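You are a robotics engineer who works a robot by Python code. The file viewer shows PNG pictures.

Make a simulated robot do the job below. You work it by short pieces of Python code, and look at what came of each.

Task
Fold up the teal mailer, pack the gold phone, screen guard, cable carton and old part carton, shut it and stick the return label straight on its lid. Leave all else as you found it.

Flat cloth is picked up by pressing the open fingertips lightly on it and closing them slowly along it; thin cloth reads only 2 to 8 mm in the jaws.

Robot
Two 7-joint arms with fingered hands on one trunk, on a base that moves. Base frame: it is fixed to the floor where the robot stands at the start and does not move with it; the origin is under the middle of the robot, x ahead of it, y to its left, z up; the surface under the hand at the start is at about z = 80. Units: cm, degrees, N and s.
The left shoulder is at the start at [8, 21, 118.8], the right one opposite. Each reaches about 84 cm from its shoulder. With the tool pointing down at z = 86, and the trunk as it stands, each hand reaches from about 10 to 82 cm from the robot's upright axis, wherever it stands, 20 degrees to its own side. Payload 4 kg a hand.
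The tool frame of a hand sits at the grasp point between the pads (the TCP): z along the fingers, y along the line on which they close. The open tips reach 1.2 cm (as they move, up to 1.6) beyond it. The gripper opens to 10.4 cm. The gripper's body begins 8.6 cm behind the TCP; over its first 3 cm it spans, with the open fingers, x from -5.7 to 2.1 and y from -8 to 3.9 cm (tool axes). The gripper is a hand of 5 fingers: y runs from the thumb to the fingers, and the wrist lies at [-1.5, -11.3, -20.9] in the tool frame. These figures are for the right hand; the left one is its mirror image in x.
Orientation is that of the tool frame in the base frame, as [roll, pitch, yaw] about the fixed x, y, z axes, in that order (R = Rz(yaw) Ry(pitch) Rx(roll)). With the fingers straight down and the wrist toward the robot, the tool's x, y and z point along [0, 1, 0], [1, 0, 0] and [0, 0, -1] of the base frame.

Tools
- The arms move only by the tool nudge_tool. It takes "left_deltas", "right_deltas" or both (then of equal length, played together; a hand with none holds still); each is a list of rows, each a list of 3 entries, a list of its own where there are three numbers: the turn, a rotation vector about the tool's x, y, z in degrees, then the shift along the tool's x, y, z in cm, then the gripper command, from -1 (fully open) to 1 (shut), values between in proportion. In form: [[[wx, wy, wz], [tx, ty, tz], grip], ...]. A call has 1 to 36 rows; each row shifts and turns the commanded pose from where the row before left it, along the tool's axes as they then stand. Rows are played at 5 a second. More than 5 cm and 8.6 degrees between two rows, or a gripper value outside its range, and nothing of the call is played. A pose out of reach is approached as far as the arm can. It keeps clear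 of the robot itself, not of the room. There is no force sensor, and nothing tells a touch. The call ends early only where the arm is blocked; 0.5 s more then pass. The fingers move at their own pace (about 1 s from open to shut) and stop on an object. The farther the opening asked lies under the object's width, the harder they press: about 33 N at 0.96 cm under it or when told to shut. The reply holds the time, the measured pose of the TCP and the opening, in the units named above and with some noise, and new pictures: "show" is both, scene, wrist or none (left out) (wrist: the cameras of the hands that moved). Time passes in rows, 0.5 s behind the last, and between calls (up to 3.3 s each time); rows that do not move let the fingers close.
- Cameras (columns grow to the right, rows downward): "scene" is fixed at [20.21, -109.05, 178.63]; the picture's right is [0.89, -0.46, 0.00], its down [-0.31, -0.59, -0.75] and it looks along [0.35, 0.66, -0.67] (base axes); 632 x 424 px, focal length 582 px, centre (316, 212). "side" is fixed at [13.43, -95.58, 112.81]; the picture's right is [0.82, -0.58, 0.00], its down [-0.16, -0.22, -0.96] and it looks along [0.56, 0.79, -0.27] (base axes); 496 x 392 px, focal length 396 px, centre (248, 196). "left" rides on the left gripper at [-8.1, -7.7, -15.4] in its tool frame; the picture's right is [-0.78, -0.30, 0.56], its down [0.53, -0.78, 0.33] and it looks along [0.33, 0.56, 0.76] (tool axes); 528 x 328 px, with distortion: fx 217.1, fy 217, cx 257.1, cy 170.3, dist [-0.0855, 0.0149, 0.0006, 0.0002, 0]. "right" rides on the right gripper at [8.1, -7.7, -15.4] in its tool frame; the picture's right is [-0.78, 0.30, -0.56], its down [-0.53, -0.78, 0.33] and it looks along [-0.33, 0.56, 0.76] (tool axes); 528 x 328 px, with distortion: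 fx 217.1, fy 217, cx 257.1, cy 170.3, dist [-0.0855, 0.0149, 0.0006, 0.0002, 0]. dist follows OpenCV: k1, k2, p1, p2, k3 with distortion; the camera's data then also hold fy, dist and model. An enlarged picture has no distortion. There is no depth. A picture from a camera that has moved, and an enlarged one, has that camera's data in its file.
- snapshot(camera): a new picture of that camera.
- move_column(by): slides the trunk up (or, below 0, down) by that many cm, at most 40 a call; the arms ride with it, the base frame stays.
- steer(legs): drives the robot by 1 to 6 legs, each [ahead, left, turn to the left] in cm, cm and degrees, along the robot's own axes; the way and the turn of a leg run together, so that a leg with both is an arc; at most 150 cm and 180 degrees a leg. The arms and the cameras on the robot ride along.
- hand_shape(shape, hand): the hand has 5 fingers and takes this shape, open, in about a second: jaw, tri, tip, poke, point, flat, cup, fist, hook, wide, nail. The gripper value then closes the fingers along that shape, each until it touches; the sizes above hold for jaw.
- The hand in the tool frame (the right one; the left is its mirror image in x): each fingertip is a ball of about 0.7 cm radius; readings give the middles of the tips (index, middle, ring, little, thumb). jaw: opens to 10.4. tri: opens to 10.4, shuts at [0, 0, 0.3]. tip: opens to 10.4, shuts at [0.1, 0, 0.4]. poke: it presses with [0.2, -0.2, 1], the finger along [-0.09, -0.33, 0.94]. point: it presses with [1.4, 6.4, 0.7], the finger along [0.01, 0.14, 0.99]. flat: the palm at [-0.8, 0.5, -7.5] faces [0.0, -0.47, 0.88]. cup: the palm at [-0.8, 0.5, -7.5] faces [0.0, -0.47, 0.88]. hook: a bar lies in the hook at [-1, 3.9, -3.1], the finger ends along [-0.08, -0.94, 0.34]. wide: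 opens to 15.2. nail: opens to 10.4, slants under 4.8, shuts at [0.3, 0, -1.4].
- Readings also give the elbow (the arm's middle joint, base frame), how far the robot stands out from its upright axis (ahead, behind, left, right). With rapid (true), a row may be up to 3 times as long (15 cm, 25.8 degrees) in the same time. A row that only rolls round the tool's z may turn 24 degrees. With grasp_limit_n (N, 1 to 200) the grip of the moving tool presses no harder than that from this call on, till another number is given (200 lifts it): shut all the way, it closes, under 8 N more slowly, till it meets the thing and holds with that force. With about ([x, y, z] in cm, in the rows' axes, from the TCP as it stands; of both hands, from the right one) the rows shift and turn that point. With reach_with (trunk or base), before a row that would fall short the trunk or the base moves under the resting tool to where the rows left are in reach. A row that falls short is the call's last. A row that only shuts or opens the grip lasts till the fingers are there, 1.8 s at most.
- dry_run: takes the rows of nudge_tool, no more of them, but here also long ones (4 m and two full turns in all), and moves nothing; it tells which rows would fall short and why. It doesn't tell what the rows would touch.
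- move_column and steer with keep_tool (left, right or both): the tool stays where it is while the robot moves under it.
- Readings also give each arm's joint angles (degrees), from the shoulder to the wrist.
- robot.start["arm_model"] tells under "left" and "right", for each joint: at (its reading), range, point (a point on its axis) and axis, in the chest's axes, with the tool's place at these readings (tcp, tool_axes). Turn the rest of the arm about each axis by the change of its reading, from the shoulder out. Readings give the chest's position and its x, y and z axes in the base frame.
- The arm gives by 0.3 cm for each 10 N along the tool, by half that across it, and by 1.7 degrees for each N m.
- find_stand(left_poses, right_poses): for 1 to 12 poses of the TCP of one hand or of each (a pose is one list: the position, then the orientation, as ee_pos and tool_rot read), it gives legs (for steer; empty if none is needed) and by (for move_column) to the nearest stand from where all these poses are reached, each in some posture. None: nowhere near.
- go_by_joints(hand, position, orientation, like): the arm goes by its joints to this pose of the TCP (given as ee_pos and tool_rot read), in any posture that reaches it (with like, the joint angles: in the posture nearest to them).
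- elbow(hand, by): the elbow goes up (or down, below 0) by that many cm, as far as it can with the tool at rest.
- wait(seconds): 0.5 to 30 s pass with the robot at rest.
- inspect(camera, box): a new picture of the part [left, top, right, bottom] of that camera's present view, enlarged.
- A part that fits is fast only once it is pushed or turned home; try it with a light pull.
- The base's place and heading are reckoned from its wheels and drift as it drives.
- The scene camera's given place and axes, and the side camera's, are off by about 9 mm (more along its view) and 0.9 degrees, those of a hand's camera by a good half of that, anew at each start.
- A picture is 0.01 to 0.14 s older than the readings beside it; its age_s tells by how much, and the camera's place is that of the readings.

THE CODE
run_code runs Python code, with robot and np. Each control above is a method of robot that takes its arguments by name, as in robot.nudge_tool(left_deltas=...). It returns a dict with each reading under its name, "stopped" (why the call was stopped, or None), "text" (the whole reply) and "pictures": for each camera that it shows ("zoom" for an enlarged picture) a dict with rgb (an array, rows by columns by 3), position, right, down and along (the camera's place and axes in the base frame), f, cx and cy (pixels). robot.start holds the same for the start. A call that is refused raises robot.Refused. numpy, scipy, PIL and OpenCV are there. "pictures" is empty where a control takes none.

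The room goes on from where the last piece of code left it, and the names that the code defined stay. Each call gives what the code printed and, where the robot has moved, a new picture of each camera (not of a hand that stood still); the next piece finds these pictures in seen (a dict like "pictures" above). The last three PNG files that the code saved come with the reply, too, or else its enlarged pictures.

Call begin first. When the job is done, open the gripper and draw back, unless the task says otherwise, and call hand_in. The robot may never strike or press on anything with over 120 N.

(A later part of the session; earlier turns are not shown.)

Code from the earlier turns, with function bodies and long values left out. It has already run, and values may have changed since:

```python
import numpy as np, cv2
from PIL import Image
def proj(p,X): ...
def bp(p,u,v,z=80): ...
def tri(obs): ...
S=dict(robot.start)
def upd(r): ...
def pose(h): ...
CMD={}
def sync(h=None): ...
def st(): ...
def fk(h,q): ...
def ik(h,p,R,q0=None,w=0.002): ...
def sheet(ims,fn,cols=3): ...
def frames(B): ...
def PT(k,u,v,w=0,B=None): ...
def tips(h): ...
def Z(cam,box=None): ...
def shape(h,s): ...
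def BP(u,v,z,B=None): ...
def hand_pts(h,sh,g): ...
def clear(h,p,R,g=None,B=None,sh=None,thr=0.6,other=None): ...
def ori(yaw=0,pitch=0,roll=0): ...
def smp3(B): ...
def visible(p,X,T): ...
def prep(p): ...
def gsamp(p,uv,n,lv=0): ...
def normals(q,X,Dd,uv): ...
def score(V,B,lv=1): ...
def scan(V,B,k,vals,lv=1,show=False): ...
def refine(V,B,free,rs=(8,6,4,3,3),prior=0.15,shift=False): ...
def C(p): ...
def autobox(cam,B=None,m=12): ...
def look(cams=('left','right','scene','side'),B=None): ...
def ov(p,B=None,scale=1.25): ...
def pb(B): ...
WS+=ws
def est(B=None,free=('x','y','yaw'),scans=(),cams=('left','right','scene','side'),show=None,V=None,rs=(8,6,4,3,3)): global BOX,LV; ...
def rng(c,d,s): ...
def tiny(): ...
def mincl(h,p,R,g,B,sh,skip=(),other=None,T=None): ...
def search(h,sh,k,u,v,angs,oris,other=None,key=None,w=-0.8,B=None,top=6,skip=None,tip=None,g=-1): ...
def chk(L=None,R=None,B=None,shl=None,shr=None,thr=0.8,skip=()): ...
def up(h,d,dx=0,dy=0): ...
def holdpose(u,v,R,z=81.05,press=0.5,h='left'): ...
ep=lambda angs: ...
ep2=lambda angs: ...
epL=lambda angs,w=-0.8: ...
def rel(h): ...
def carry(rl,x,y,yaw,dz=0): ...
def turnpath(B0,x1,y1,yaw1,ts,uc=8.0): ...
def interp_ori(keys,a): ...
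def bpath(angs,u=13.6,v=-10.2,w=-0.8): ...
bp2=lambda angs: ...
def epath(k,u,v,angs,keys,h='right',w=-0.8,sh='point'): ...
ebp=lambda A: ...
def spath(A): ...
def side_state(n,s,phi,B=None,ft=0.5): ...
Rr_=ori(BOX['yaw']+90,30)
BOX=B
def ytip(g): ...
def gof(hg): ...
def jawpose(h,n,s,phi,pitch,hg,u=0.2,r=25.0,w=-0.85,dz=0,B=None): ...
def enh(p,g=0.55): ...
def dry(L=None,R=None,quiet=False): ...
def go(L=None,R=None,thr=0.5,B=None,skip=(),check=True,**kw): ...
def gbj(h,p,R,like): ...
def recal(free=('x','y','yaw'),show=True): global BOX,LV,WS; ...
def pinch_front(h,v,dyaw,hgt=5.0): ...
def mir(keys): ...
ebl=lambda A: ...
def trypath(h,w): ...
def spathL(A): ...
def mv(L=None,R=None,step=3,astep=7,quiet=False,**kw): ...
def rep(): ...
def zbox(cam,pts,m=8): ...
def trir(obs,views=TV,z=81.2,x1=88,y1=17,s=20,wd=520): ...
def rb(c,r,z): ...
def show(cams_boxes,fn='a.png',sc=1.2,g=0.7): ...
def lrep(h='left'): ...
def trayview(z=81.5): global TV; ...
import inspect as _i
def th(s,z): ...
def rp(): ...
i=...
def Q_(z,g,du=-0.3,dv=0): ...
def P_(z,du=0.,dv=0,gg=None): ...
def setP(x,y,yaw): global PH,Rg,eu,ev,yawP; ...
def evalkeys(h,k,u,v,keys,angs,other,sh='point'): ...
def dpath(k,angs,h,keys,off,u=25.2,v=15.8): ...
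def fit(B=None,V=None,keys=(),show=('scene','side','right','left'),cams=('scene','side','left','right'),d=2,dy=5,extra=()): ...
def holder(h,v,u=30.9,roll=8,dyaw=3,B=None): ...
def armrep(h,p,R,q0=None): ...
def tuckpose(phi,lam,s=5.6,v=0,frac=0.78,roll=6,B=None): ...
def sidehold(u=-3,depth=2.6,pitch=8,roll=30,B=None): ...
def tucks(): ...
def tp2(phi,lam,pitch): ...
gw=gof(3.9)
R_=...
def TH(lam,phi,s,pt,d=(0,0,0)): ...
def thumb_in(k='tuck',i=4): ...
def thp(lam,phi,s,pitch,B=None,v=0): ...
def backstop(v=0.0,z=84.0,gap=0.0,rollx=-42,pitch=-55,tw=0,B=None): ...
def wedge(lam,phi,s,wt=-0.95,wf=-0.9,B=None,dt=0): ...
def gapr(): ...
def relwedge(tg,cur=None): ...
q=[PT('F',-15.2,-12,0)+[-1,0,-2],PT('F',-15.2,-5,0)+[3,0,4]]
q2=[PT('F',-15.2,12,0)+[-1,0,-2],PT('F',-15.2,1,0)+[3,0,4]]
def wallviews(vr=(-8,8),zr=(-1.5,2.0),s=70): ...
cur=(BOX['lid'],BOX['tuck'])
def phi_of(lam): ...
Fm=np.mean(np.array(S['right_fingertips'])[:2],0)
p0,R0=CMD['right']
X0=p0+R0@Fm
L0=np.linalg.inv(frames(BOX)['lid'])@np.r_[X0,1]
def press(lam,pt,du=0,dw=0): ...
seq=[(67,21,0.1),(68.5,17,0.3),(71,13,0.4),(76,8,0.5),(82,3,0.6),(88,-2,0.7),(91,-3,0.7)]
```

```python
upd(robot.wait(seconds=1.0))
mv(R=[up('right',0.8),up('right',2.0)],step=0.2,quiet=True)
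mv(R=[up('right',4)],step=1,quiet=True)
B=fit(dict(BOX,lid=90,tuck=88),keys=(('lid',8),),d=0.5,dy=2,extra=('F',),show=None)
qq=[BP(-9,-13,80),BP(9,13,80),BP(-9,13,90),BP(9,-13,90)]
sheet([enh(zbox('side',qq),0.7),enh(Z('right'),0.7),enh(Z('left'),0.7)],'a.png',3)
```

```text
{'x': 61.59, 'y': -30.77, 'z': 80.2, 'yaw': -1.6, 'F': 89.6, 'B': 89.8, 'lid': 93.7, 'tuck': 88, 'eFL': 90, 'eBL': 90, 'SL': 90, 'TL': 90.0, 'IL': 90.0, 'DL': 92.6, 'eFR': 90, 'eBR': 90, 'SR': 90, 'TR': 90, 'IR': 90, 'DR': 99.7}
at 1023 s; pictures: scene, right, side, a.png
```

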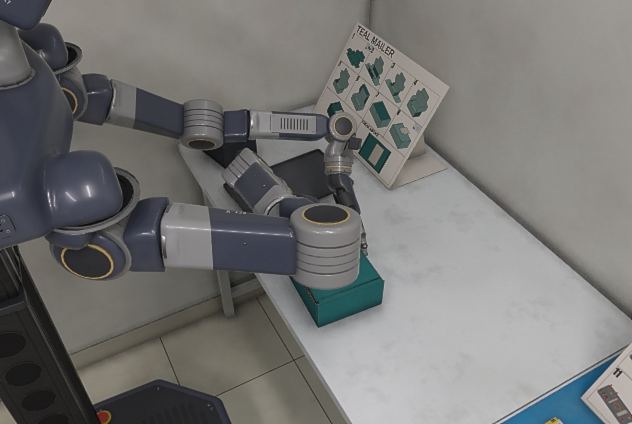

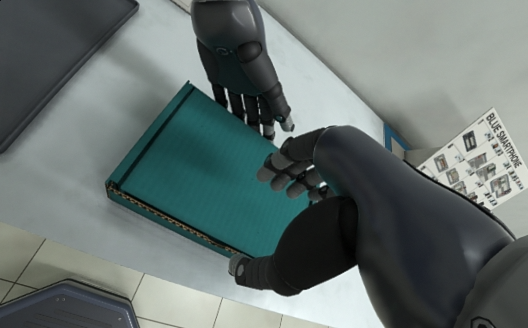

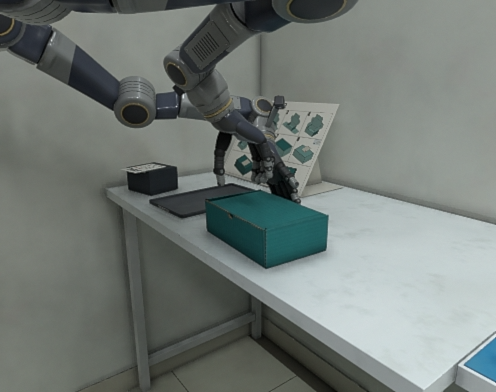

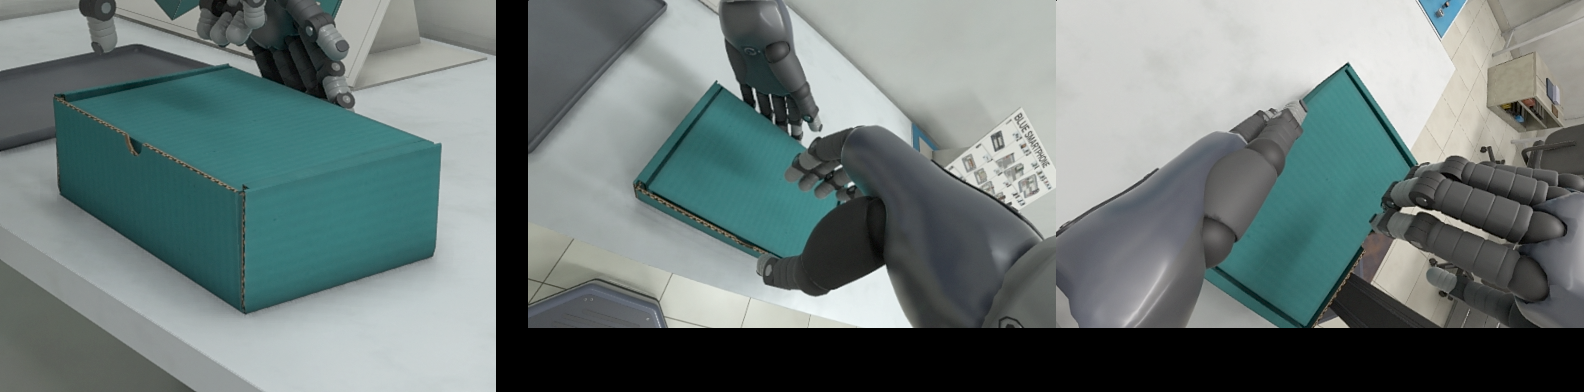

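```python
p0,R0=CMD['left']
go(L=[(p0+[1.2,0.5,0.5],R0,-1),(p0+[1.2,6,7],R0,-1),(p0+[-2,18,12],R0,-1),(np.array([55,2,102.]),ori(-20,0,-10),-1)],step=2.5,quiet=True)
go(R=[(np.array([55,-42,102.]),ori(5,0,5),gw),(np.array([50,-66,106.]),ori(10,5,15),gw)],step=3)
a0=zbox('side',qq)
upd(robot.wait(seconds=20))
a1=zbox('side',qq)
A=enh(a0,0.7);B_=enh(a1,0.7)
sheet([B_,np.stack([A[...,1],B_[...,1],B_[...,1]],-1),enh(zbox('scene',qq),0.7)],'a.png',3)
```

```text
left {'i2:B': (0.2, '0/21')}
right clear
left flat [ 55.14   2.09 102.23] [-179.5    9.9   70. ] op 0.0 err [0.14 0.09 0.23] [ 0.3  0.4 -0.1] q [ 73  50 -60 113  66 -90   3] elb [ 23  18 104]
right jaw [ 50.08 -65.87 105.86] [174.4 -15.1 101.2] op 6.32 err [ 0.08  0.13 -0.14] [ 0.2 -0.4 -0.2] q [108  79 -80 101 109 -65 -18] elb [  8 -73 118]
at 1051 s; pictures: scene, right, left, side, a.png
```

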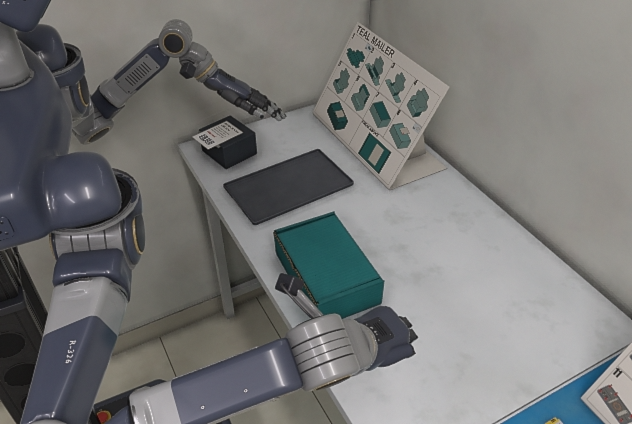

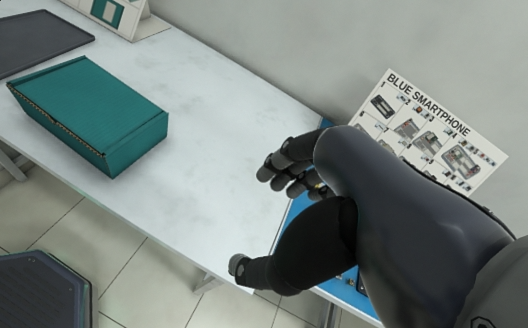

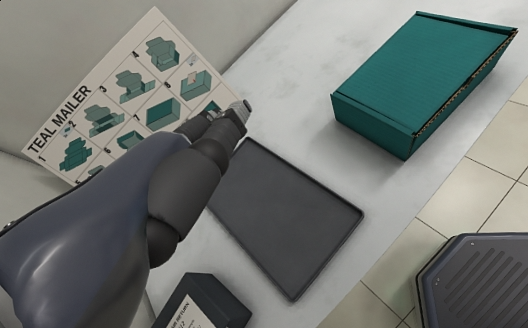

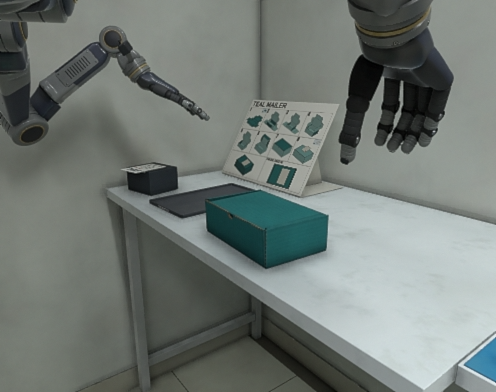

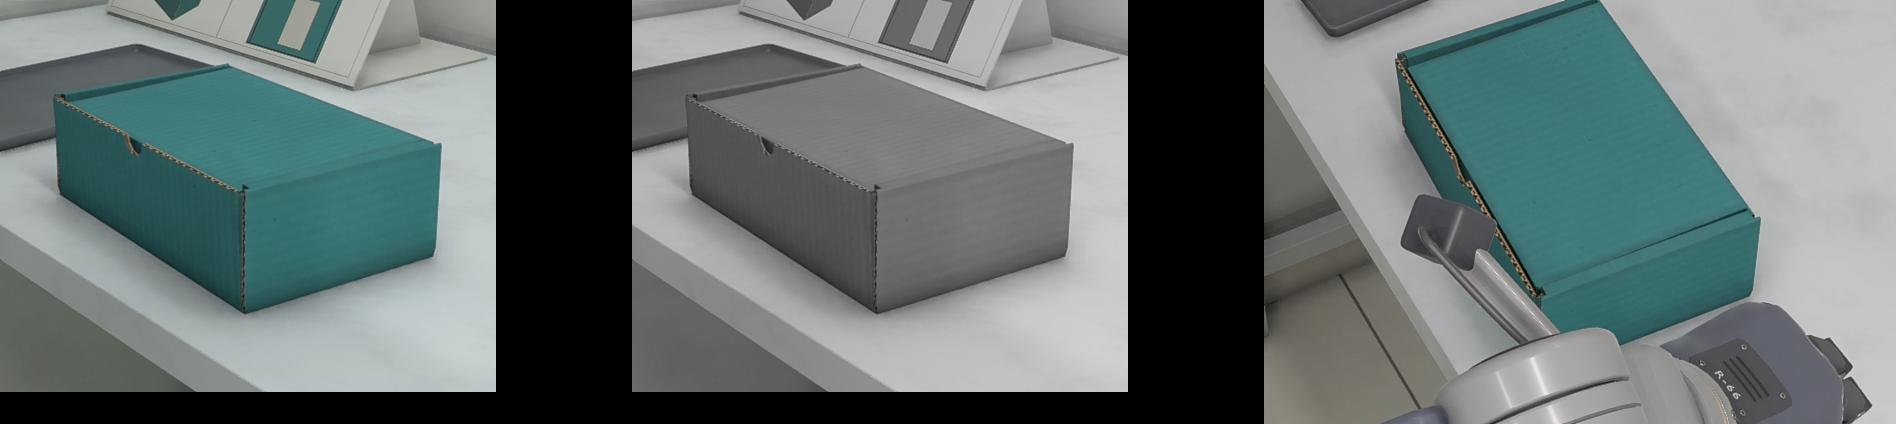

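```python
r=upd(robot.move_column(by=7,keep_tool='both')); sync()
shape('left','jaw')
go(L=[(np.array([50,33,104.]),ori(0,0,-5),0.3)],step=3.5,check=False)
dq=[[48,16,80],[70,16,80],[70,33,89],[48,33,89],[48,16,89]]
PD=[zbox(c,dq) for c in ('scene','side','left')]
sheet([cv2.resize(enh(p,0.6),None,fx=1.4,fy=1.4,interpolation=cv2.INTER_CUBIC) for p in PD],'a.png',2)
```

```text
NOTE {'stopped in row 9 (left hand)': 'the arm was blocked; the commanded pose is now the measured one'}
STOPPED stopped in row 9 (left hand): the arm was blocked; the commanded pose is now the measured one
left jaw [ 50.95  27.01 104.2 ] [179.7   5.9  85.9] op 3.76 err [ 0.95 -5.99  0.2 ] [-0.9 -0.3 -4.1] q [ 95  51 -55  86  70 -85 -30] elb [ 15  19 112]
right jaw [ 50.04 -66.14 105.95] [174.5 -15.1 101.2] op 6.32 err [-0.08 -0.31  0.1 ] [ 0.1  0.  -0. ] q [109  61 -79 101  92 -70 -20] elb [  9 -70 116]
Traceback (most recent call last):
  File "code182", line 3, in <module>
    go(L=[(np.array([50,33,104.]),ori(0,0,-5),0.3)],step=3.5,check=False)
    ~~^^^^^^^^^^^^^^^^^^^^^^^^^^^^^^^^^^^^^^^^^^^^^^^^^^^^^^^^^^^^^^^^^^^
  File "code71", line 14, in go
    return mv(L=L,R=R,**kw)
  File "code84", line 16, in mv
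    raise RuntimeError('stopped')
RuntimeError: stopped
at 1056 s; pictures: scene, left, side
```

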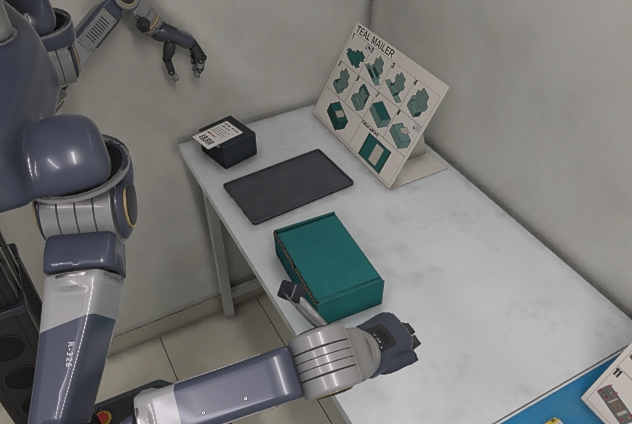

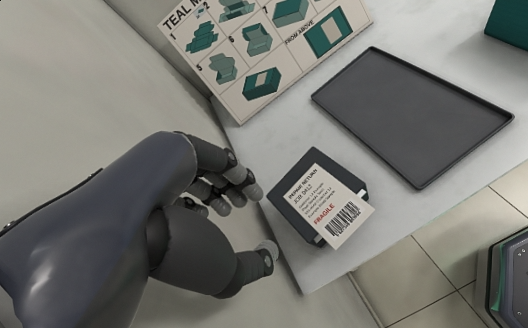

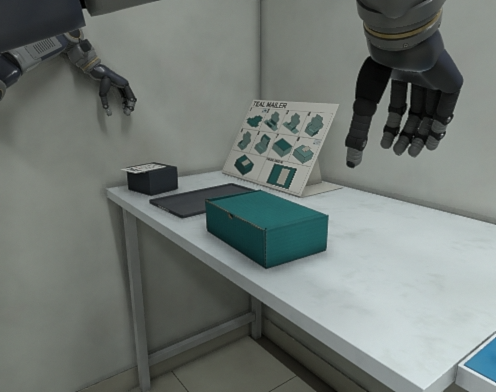

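```python
print(S['text'][:1500])
pl=Z('left'); ps=Z('scene'); pd_=Z('side')
# table's left edge / wall foot as seen in the pictures
print('table front-left corner: left cam',bp(pl,(304,294),80.05).round(1),' scene',bp(ps,(178,145),80.05).round(1),' side',bp(pd_,(106,189),80.05).round(1))
print('left edge far',bp(pl,(213,100),80.05).round(1),bp(ps,(310,106),80.05).round(1))
N_,P_h,Rr_=hand_pts('left','jaw',0.3); p_,R_=pose('left'); W=p_+P_h@R_.T; i=(W[:,1]+Rr_).argmax(); print(N_[i],W[i].round(1),(W[i,1]+Rr_[i]).round(1), fk('left',S['left_joint angles'])[2].round(1))
PD=[zbox(c,[[48,16,80],[70,16,80],[70,33,89],[48,33,89],[48,16,89]]) for c in ('scene','side','left')]
sheet([cv2.resize(enh(p,0.6),None,fx=1.4,fy=1.4,interpolation=cv2.INTER_CUBIC) for p in PD],'a.png',2)
p0,R0=CMD['left']; mv(L=[(p0+[0,-6,0],R0,0.3)],step=1.5)
```

```text
clock: 1055.6
left_ee_pos: [50.95, 27.01, 104.2]
left_tool_rot: [179.7, 5.9, 85.9]
left_opening: 3.76
left_shape: jaw
left_fingertips: [[-0.61, 2.23, 0.24], [1.1, 2.73, 0.34], [2.68, 2.61, -0.02], [4.3, 2.75, -1.22], [-0.08, -2.27, 0.27]]
left_joint angles: [94.8, 51.3, -55.0, 86.1, 69.7, -84.7, -29.5]
left_elbow: [15.23, 18.62, 111.53]
right_ee_pos: [50.04, -66.14, 105.95]
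right_tool_rot: [174.5, -15.1, 101.2]
right_opening: 6.32
right_shape: jaw
right_fingertips: [[0.56, 3.96, 0.34], [-1.09, 3.9, 0.39], [-2.77, 3.91, 0.03], [-4.29, 4.25, -1.19], [-0.04, -4.03, 0.34]]
right_joint angles: [108.7, 61.4, -79.1, 101.1, 92.2, -70.1, -20.5]
right_elbow: [8.99, -69.73, 116.15]
left joints allow a turn about the tool's z of: [130.0, -100.0]
trunk travel left (down, up): [-68.5, 15.5]
robot x, y, heading: [11.03, -25.0, 0.2]
stands out: [46.7, 27.0, 61.3, 56.0]
chest position: [11.95, -25.04, 131.15]
chest axes: [[1.0, 0.0039, -0.008], [-0.0039, 1.0, 0.0021], [0.008, -0.002, 1.0]]
stopped in row 9 (left hand): the arm was blocked; the commanded pose is now the measured one
Traceback (most recent call last):
  File "code183", line 4, in <module>
    print('table front-left corner: left cam',bp(pl,(304,294),80.05).round(1),' scene',bp(ps,(178,145),80.05).round(1),' side',bp(pd_,(106,189),80.05).round(1))
                                              ~~^^^^^^^^^^^^^^^^^^^^
  File "code3", line 22, in bp
    o,d=ray(p,u,v); return o+d*(z-o[2])/d[2]
        ~~~^^^^^^^
  File "code3", line 16, in ray
    x,y=cv2.undistortPoints(np.array([[[u,v]]],float),K,np.array(p['dist'],float))[0,0]
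                            ~~~~~~~~^^^^^^^^^^^^^^^^^
ValueError: setting an array element with a sequence. The requested array has an inhomogeneous shape after 3 dimensions. The detected shape was (1, 1, 2) + inhomogeneous part.
at 1056 s; pictures: none, as the robot has not moved
```

```python
N_,P_h,Rr_=hand_pts('left','jaw',0.3); p_,R_=pose('left'); W=p_+P_h@R_.T; i=(W[:,1]+Rr_).argmax(); print(N_[i],W[i].round(1),(W[i,1]+Rr_[i]).round(1), fk('left',S['left_joint angles'])[2].round(1))
PD=[zbox(c,[[48,16,80],[70,16,80],[70,33,89],[48,33,89],[48,16,89]]) for c in ('scene','side','left')]
p0,R0=CMD['left']; mv(L=[(p0+[0,-6,0],R0,0.3)],step=1.5)
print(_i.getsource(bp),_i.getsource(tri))
print('table front-left corner: left cam',bp(C(pl),304,294,80.05).round(1),' scene',bp(C(ps),178,145,80.05).round(1),' side',bp(C(pd_),106,189,80.05).round(1))
print('left edge far',bp(C(pl),213,100,80.05).round(1),bp(C(ps),310,106,80.05).round(1))
sheet([cv2.resize(enh(p,0.6),None,fx=1.4,fy=1.4,interpolation=cv2.INTER_CUBIC) for p in PD],'a.png',2)
```

```text
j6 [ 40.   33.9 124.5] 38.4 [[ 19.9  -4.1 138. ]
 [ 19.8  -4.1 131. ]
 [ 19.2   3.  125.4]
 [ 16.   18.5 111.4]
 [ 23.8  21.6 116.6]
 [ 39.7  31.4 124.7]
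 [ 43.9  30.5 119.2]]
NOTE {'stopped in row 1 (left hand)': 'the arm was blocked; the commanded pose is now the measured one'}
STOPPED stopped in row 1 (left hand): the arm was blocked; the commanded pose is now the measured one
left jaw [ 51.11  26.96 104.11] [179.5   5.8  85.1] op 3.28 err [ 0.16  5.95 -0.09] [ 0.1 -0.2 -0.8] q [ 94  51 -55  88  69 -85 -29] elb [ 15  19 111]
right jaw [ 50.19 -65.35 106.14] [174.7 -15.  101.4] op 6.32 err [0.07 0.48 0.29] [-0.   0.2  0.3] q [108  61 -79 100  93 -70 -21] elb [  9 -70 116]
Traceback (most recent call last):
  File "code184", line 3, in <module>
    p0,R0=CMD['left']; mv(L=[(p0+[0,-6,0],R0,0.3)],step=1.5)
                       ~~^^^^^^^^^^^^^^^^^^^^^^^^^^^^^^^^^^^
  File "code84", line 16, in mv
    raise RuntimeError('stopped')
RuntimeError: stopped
at 1056 s; pictures: scene, right, left, side, 1488_zoom.png, 1490_zoom.png, 1492_zoom.png
```

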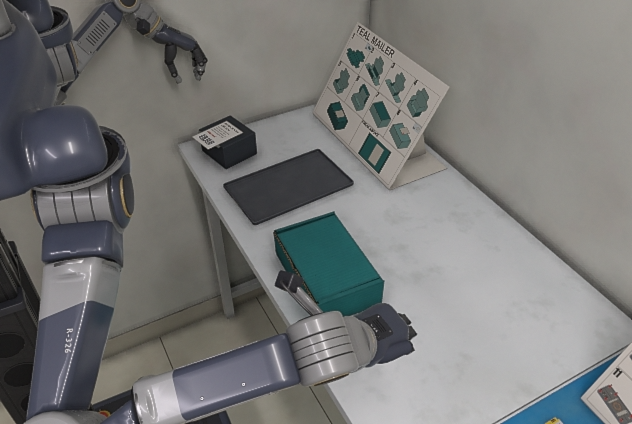

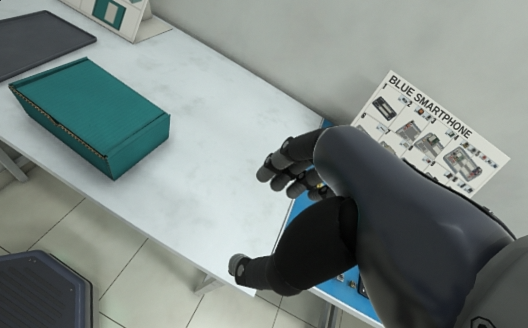

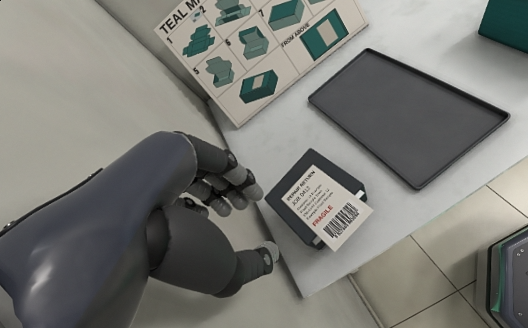

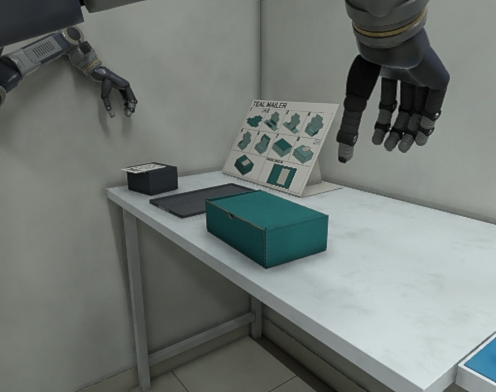

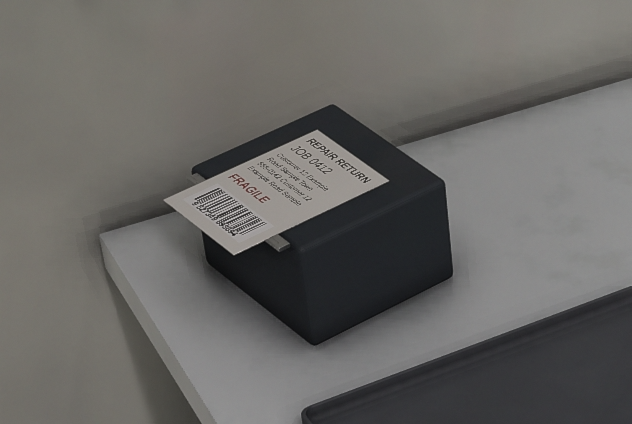

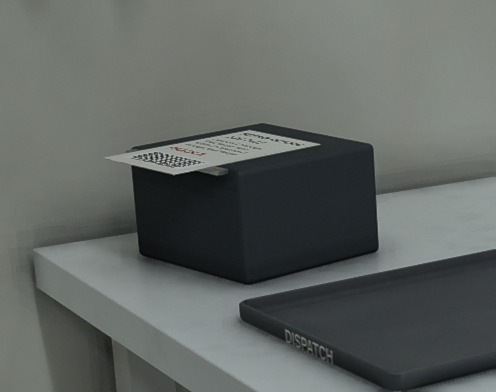

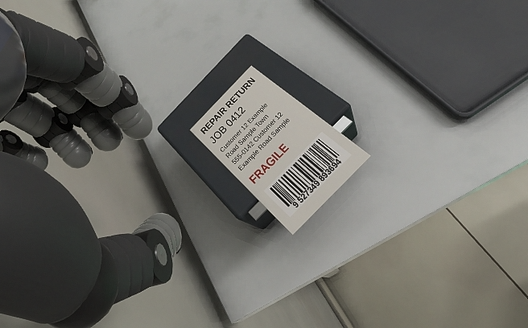

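```python
for k in range(4):
    sync('left'); p0,R0=CMD['left']
    try:
        mv(L=[(p0+[0,-1.5,0],R0,0.3)],step=1.5,quiet=True); print('ok',pose('left')[0],pose('right')[0])
    except RuntimeError as e: print('again')
tiny()
```

```text
ok [ 51.23  25.37 104.11] [ 50.22 -65.69 105.87]
ok [ 51.09  23.9  104.1 ] [ 50.24 -65.69 105.88]
ok [ 51.04  22.42 104.06] [ 50.25 -65.7  105.87]
ok [ 51.18  20.96 103.96] [ 50.24 -65.69 105.88]
at 1059 s; pictures: scene, left, side, a.png
```

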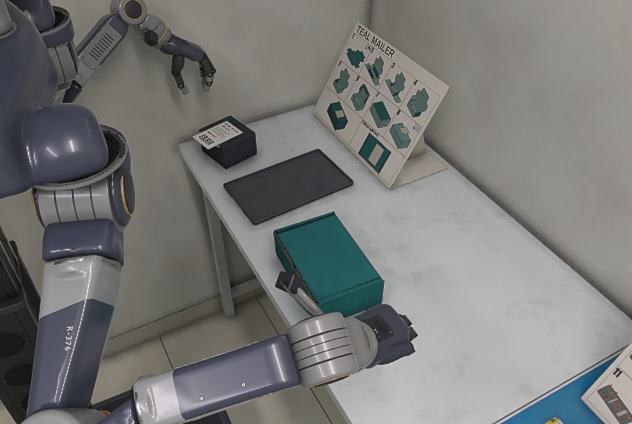

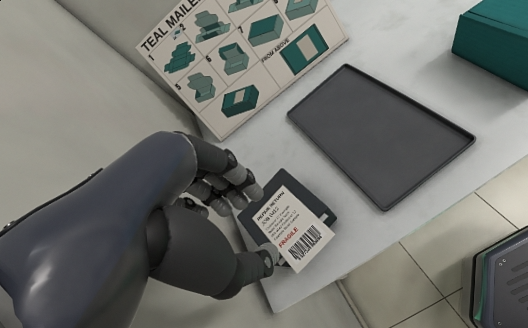

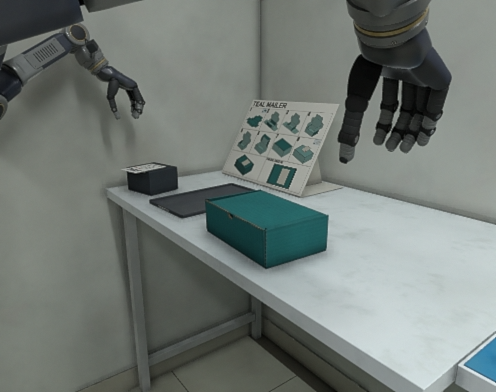

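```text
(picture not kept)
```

```python
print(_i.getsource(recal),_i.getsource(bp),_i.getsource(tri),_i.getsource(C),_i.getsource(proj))
print(S['robot x, y, heading'])
PD=[zbox(c,[[48,17,84],[64,17,84],[64,30,88],[48,30,88],[48,17,88]]) for c in ('scene','side','left')]
sheet([cv2.resize(enh(p,0.6),None,fx=1.5,fy=1.5,interpolation=cv2.INTER_CUBIC) for p in PD],'a.png',2)
print([p['rgb'].shape for p in PD])
```

```text
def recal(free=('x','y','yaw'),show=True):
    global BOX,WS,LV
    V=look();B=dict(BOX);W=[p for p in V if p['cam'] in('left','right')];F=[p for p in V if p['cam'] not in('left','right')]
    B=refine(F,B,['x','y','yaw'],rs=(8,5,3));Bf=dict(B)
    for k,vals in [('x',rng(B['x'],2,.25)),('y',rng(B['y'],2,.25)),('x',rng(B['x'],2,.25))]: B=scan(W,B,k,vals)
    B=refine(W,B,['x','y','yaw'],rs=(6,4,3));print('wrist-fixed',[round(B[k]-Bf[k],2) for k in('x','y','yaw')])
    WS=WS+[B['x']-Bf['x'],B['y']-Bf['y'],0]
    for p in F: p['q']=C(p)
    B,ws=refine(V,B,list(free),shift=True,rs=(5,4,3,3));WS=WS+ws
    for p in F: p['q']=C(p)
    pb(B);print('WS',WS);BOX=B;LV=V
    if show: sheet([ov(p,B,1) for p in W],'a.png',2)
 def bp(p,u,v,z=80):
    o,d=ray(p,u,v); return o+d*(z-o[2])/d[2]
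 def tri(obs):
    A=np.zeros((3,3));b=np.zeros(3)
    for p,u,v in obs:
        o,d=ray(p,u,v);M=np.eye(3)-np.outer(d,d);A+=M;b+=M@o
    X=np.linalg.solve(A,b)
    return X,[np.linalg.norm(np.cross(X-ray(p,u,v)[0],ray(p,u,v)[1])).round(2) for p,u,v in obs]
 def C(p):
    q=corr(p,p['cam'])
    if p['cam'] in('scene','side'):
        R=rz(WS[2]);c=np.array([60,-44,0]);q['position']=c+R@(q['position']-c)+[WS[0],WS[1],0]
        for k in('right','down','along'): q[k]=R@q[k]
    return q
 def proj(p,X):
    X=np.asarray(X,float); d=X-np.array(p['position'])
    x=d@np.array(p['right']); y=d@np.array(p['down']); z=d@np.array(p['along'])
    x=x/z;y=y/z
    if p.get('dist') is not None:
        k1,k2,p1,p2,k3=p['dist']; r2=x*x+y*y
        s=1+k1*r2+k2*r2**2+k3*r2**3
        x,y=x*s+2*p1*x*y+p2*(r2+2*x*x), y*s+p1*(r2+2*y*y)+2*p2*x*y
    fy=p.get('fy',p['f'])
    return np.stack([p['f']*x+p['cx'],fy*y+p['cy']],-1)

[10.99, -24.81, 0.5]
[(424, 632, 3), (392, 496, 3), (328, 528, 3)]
at 1059 s; pictures: a.png
```

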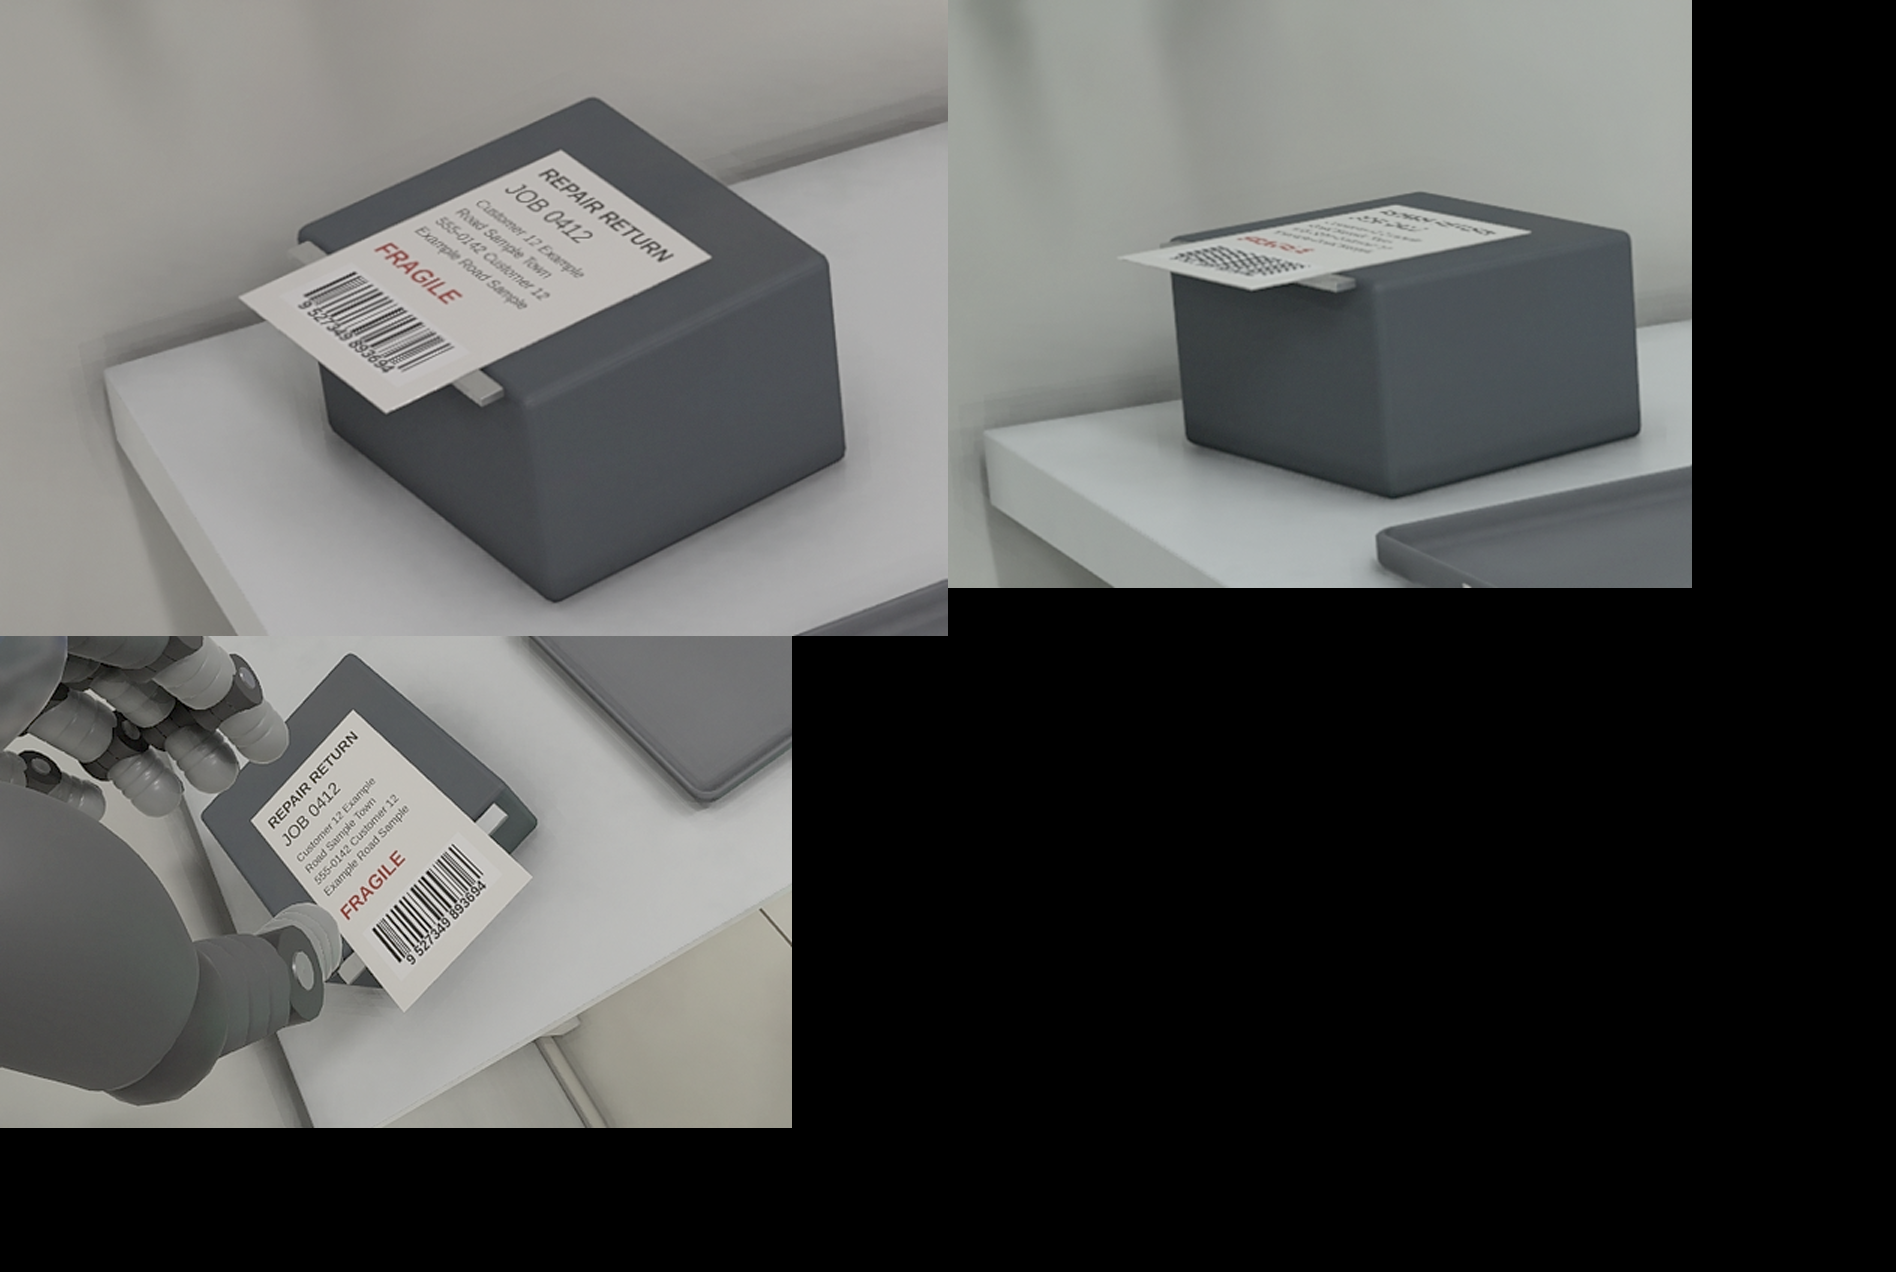

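```python
offs=[(0,0),(948,0),(0,636)]
def T3(*uvs):
    obs=[(PD[i],(uv[0]-offs[i][0]+0.5)/1.5-0.5,(uv[1]-offs[i][1]+0.5)/1.5-0.5) for i,uv in enumerate(uvs) if uv is not None]
    X,e=tri(obs); return X.round(2),[float(x) for x in e]
LC=[T3((239,297),(1117,257),(404,1012)),T3((387,413),(1254,290),(532,877)),T3((712,257),(1532,232),(353,710)),T3((561,150),(1385,204),(252,820))]
for x in LC: print(x)
LC=np.array([x[0] for x in LC]); print(np.linalg.norm(LC-np.roll(LC,1,0),axis=1))
d=(LC[2]+LC[3]-LC[0]-LC[1])/2; print('yaw',np.degrees(np.arctan2(d[1],d[0])),'slope',np.degrees(np.arcsin(d[2]/np.linalg.norm(d))))
print('bar near-right',T3((482,400),(1337,285),(509,820)),'bar back-right',T3((503,389),(1355,281),(497,803)))
print('block bottom near-right',T3((556,602),(1393,498),(538,824)),'top far-right',T3((828,257),(1630,233),(349,654)),'top far-left',T3((594,97),(1421,192),(201,817)))
print('table corner',T3((105,372),(985,430),None))
tiny()
```

```text
(array([49.22, 24.69, 87.81]), [0.25, 0.25, 0.41])
(array([51.28, 17.46, 87.68]), [0.22, 0.28, 0.39])
(array([62.32, 20.61, 87.6 ]), [0.25, 0.2, 0.39])
(array([60.14, 27.89, 87.72]), [0.36, 0.03, 0.33])
[11.38  7.52 11.48  7.6 ]
yaw 16.1278659194219 slope -0.4260825640962851
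bar near-right (array([53.84, 17.  , 87.54]), [0.29, 0.3, 0.51]) bar back-right (array([54.56, 17.08, 87.61]), [0.28, 0.23, 0.39])
block bottom near-right (array([55.04, 16.43, 80.29]), [0.27, 0.22, 0.43]) top far-right (array([65.45, 19.4 , 87.35]), [0.27, 0.19, 0.42]) top far-left (array([62.32, 30.69, 87.37]), [0.27, 0.25, 0.5])
table corner (array([47.  , 34.25, 80.06]), [0.05, 0.05])
at 1059 s; pictures: a.png
```

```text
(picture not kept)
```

```python
def wallcl(h,p,R,q0=None):
    q,e=ik(h,p,R,q0); pts=fk(h,q)[2]; return q.round(0),round(e,2),pts[3:6].round(0).tolist(),'maxy',pts[:,1].max().round(1)
for sh in ((0,0),(9,0),(9,5)):
    o=np.array([sh[0],sh[1],0]); print('stand shift back/right',sh)
    for pt in (60,75,90):
        for q0 in ([70,20,-40,90,60,-60,-60],):
            print(' pick',pt,wallcl('left',np.array([51.3,21.3,87.7])+o,ori(16,pt,0),q0))
    for pt in (50,65,75):
        print(' place',pt,wallcl('left',np.array([56.9,-30.6,90.5])+o,ori(-1.6,pt,0),[55,30,-110,100,-60,-60,90]))
tiny()
```

```text
stand shift back/right (0, 0)
 pick 60 (array([  98.,   -9.,  -25.,   69.,  111.,  -65., -127.]), np.float64(0.0), [[20.0, -10.0, 101.0], [22.0, -1.0, 98.0], [28.0, 16.0, 88.0]], 'maxy', np.float64(18.1))
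 pick 75 (array([  89.,   -1.,  -24.,   49.,  134.,  -78., -145.]), np.float64(0.0), [[19.0, -5.0, 101.0], [22.0, 3.0, 96.0], [29.0, 16.0, 82.0]], 'maxy', np.float64(18.2))
 pick 90 (array([  56.,   15.,   10.,   17.,  139., -104., -158.]), np.float64(0.01), [[23.0, 2.0, 101.0], [26.0, 8.0, 94.0], [31.0, 17.0, 76.0]], 'maxy', np.float64(18.5))
 place 50 (array([  7.,  21., -95.,  73., -69., -79., 107.]), np.float64(0.0), [[30.0, 1.0, 103.0], [31.0, -9.0, 101.0], [34.0, -28.0, 95.0]], 'maxy', np.float64(0.5))
 place 65 (array([  77.,   -9., -128.,   57., -128.,  -65.,  127.]), np.float64(0.0), [[17.0, -6.0, 101.0], [23.0, -13.0, 98.0], [33.0, -28.0, 89.0]], 'maxy', np.float64(-2.7))
 place 75 (array([  92.,  -13., -138.,   43., -143.,  -76.,  139.]), np.float64(0.0), [[18.0, -8.0, 101.0], [24.0, -15.0, 97.0], [34.0, -28.0, 85.0]], 'maxy', np.float64(-2.7))
stand shift back/right (9, 0)
 pick 60 (array([  76.,    1.,  -29.,   62.,  135.,  -46., -141.]), np.float64(0.0), [[18.0, -4.0, 101.0], [25.0, 3.0, 98.0], [37.0, 16.0, 88.0]], 'maxy', np.float64(18.1))
 pick 75 (array([  53.,    9.,   -9.,   40.,  153.,  -69., -157.]), np.float64(0.0), [[21.0, -0.0, 101.0], [27.0, 6.0, 96.0], [38.0, 16.0, 82.0]], 'maxy', np.float64(18.2))
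 pick 90 (array([  43.,   27.,   28.,    2.,  130., -100., -166.]), np.float64(0.92), [[29.0, 5.0, 103.0], [33.0, 10.0, 95.0], [39.0, 17.0, 77.0]], 'maxy', np.float64(18.2))
 place 50 (array([ -1.,  34., -91.,  62., -58., -73., 113.]), np.float64(0.0), [[36.0, -1.0, 106.0], [38.0, -10.0, 103.0], [43.0, -28.0, 95.0]], 'maxy', np.float64(-0.9))
 place 65 (array([-11.,  35., -94.,  45., -65., -84., 130.]), np.float64(0.0), [[37.0, -4.0, 106.0], [38.0, -13.0, 101.0], [42.0, -28.0, 89.0]], 'maxy', np.float64(-2.7))
 place 75 (array([-24.,  36., -95.,  28., -62., -92., 142.]), np.float64(0.01), [[37.0, -8.0, 106.0], [38.0, -16.0, 100.0], [43.0, -28.0, 85.0]], 'maxy', np.float64(-2.7))
stand shift back/right (9, 5)
 pick 60 (array([  65.,    9.,  -14.,   54.,  132.,  -49., -137.]), np.float64(0.0), [[20.0, -0.0, 101.0], [26.0, 7.0, 98.0], [37.0, 21.0, 88.0]], 'maxy', np.float64(23.1))
 pick 75 (array([  50.,   18.,    7.,   29.,  141.,  -75., -152.]), np.float64(0.0), [[24.0, 2.0, 101.0], [29.0, 9.0, 96.0], [38.0, 21.0, 82.0]], 'maxy', np.float64(23.2))
 pick 90 (array([  50.,   30.,   26.,    2.,  127.,  -97., -162.]), np.float64(2.29), [[29.0, 7.0, 104.0], [32.0, 12.0, 96.0], [39.0, 21.0, 79.0]], 'maxy', np.float64(22.5))
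 place 50 (array([ 18.,  29., -97.,  70., -66., -67., 111.]), np.float64(0.0), [[33.0, 4.0, 104.0], [35.0, -6.0, 102.0], [43.0, -23.0, 95.0]], 'maxy', np.float64(3.5))
 place 65 (array([   7.,   31., -100.,   54.,  -75.,  -80.,  129.]), np.float64(0.0), [[35.0, 1.0, 105.0], [37.0, -8.0, 101.0], [42.0, -23.0, 89.0]], 'maxy', np.float64(1.1))
 place 75 (array([  -6.,   32., -100.,   39.,  -74.,  -90.,  140.]), np.float64(0.0), [[36.0, -2.0, 105.0], [37.0, -10.0, 99.0], [43.0, -23.0, 85.0]], 'maxy', np.float64(-2.4))
at 1059 s; pictures: a.png
```

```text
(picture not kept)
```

```python
go(L=[(np.array([54,-6,102.]),ori(0,5,-10),0.3)],step=2.5,check=False,quiet=True)
gbj('right',np.array([52,-62,106.]),ori(10,5,15),[80,36,-35,97,68,-100,-28])
r=upd(robot.steer(legs=[[-9,0,0]])); print(r['stopped'],S['robot x, y, heading']); sync(); st()
tiny()
```

```text
None
left jaw [ 54.1   -6.24 101.98] [175.1  10.2  89.1] op 3.47 err [ 0.1  -0.24 -0.02] [-0.2  0.2 -0.1] q [ 81  18 -85 127  18 -83  19] elb [ 18   6 102]
right jaw [ 52.06 -62.17 105.99] [174.8 -14.8 101.3] op 6.32 err [ 0.06 -0.17 -0.01] [-0.1 -0.1 -0. ] q [ 85  34 -42 104  65 -97 -21] elb [ 19 -61 105]
None [1.48, -24.73, 0.5]
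left jaw [ 45.03  -6.23 102.02] [175.6  10.   89.3] op 3.47 err [0. 0. 0.] [0. 0. 0.] q [ 89  19 -91 129  20 -83  18] elb [  8   6 102]
right jaw [ 43.1  -62.22 106.02] [174.7 -14.8 101.3] op 6.32 err [0. 0. 0.] [0. 0. 0.] q [ 87  32 -42 107  65 -98 -21] elb [ 10 -61 105]
at 1065 s; pictures: scene, right, left, side, a.png
```

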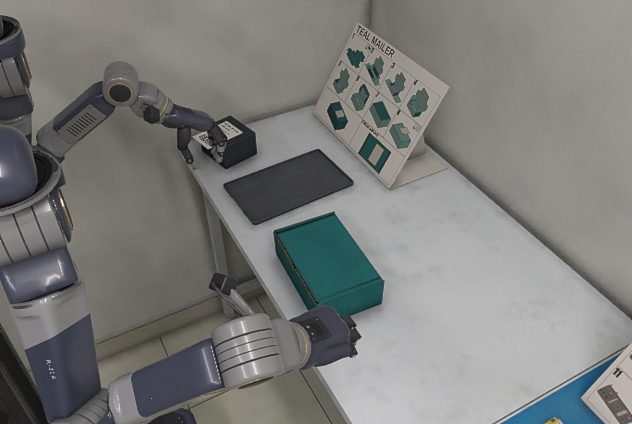

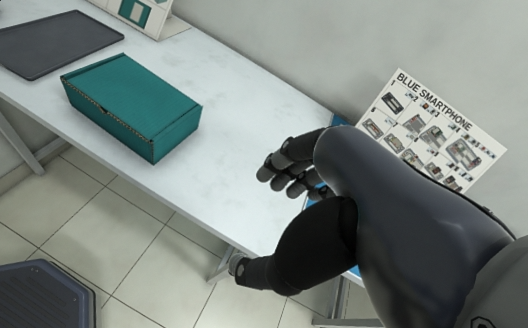

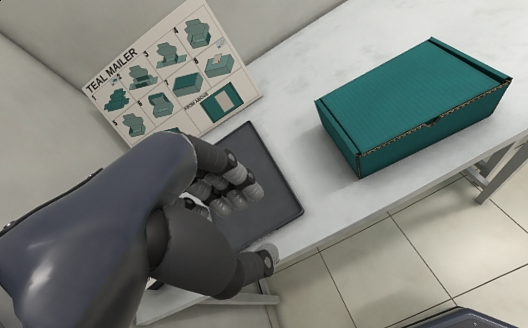

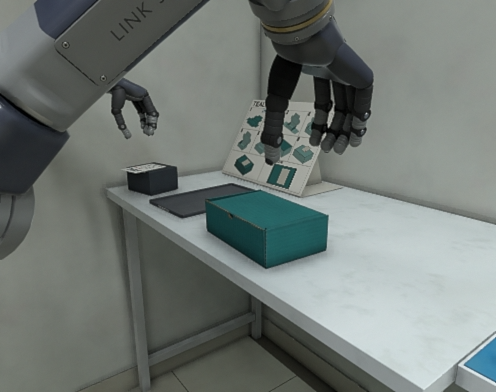

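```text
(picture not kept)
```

```python
go(L=[(np.array([53,-12,100.]),ori(0,5,-10),0.3)],R=[(np.array([53,-52,100.]),ori(0,5,10),gw)],step=3,quiet=True)
BOX.update(lid=92,tuck=86.5)
print(WS); recal(show=False)
V=look(); sheet([ov(p,BOX,1.0) for p in V],'a.png',2)
p=Z('left',[170,5,270,135]); p=Z('scene',[350,125,400,178])
Image.fromarray(cv2.resize(enh(p,0.9),None,fx=1.5,fy=1.5,interpolation=cv2.INTER_CUBIC)).save('b.png')
```

```text
left clear
right clear
[0.32 0.95 0.3 ]
wrist-fixed [0.19, 0.55, 0.13]
{'x': 61.72, 'y': -30.38, 'z': 80.2, 'yaw': -1.5, 'F': 89.6, 'B': 89.8, 'lid': 92, 'tuck': 86.5, 'eFL': 90, 'eBL': 90, 'SL': 90, 'TL': 90.0, 'IL': 90.0, 'DL': 92.6, 'eFR': 90, 'eBR': 90, 'SR': 90, 'TR': 90, 'IR': 90, 'DR': 99.7}
WS [0.57 1.46 0.51]
at 1068 s; pictures: scene, right, left, side, a.png, b.png
```

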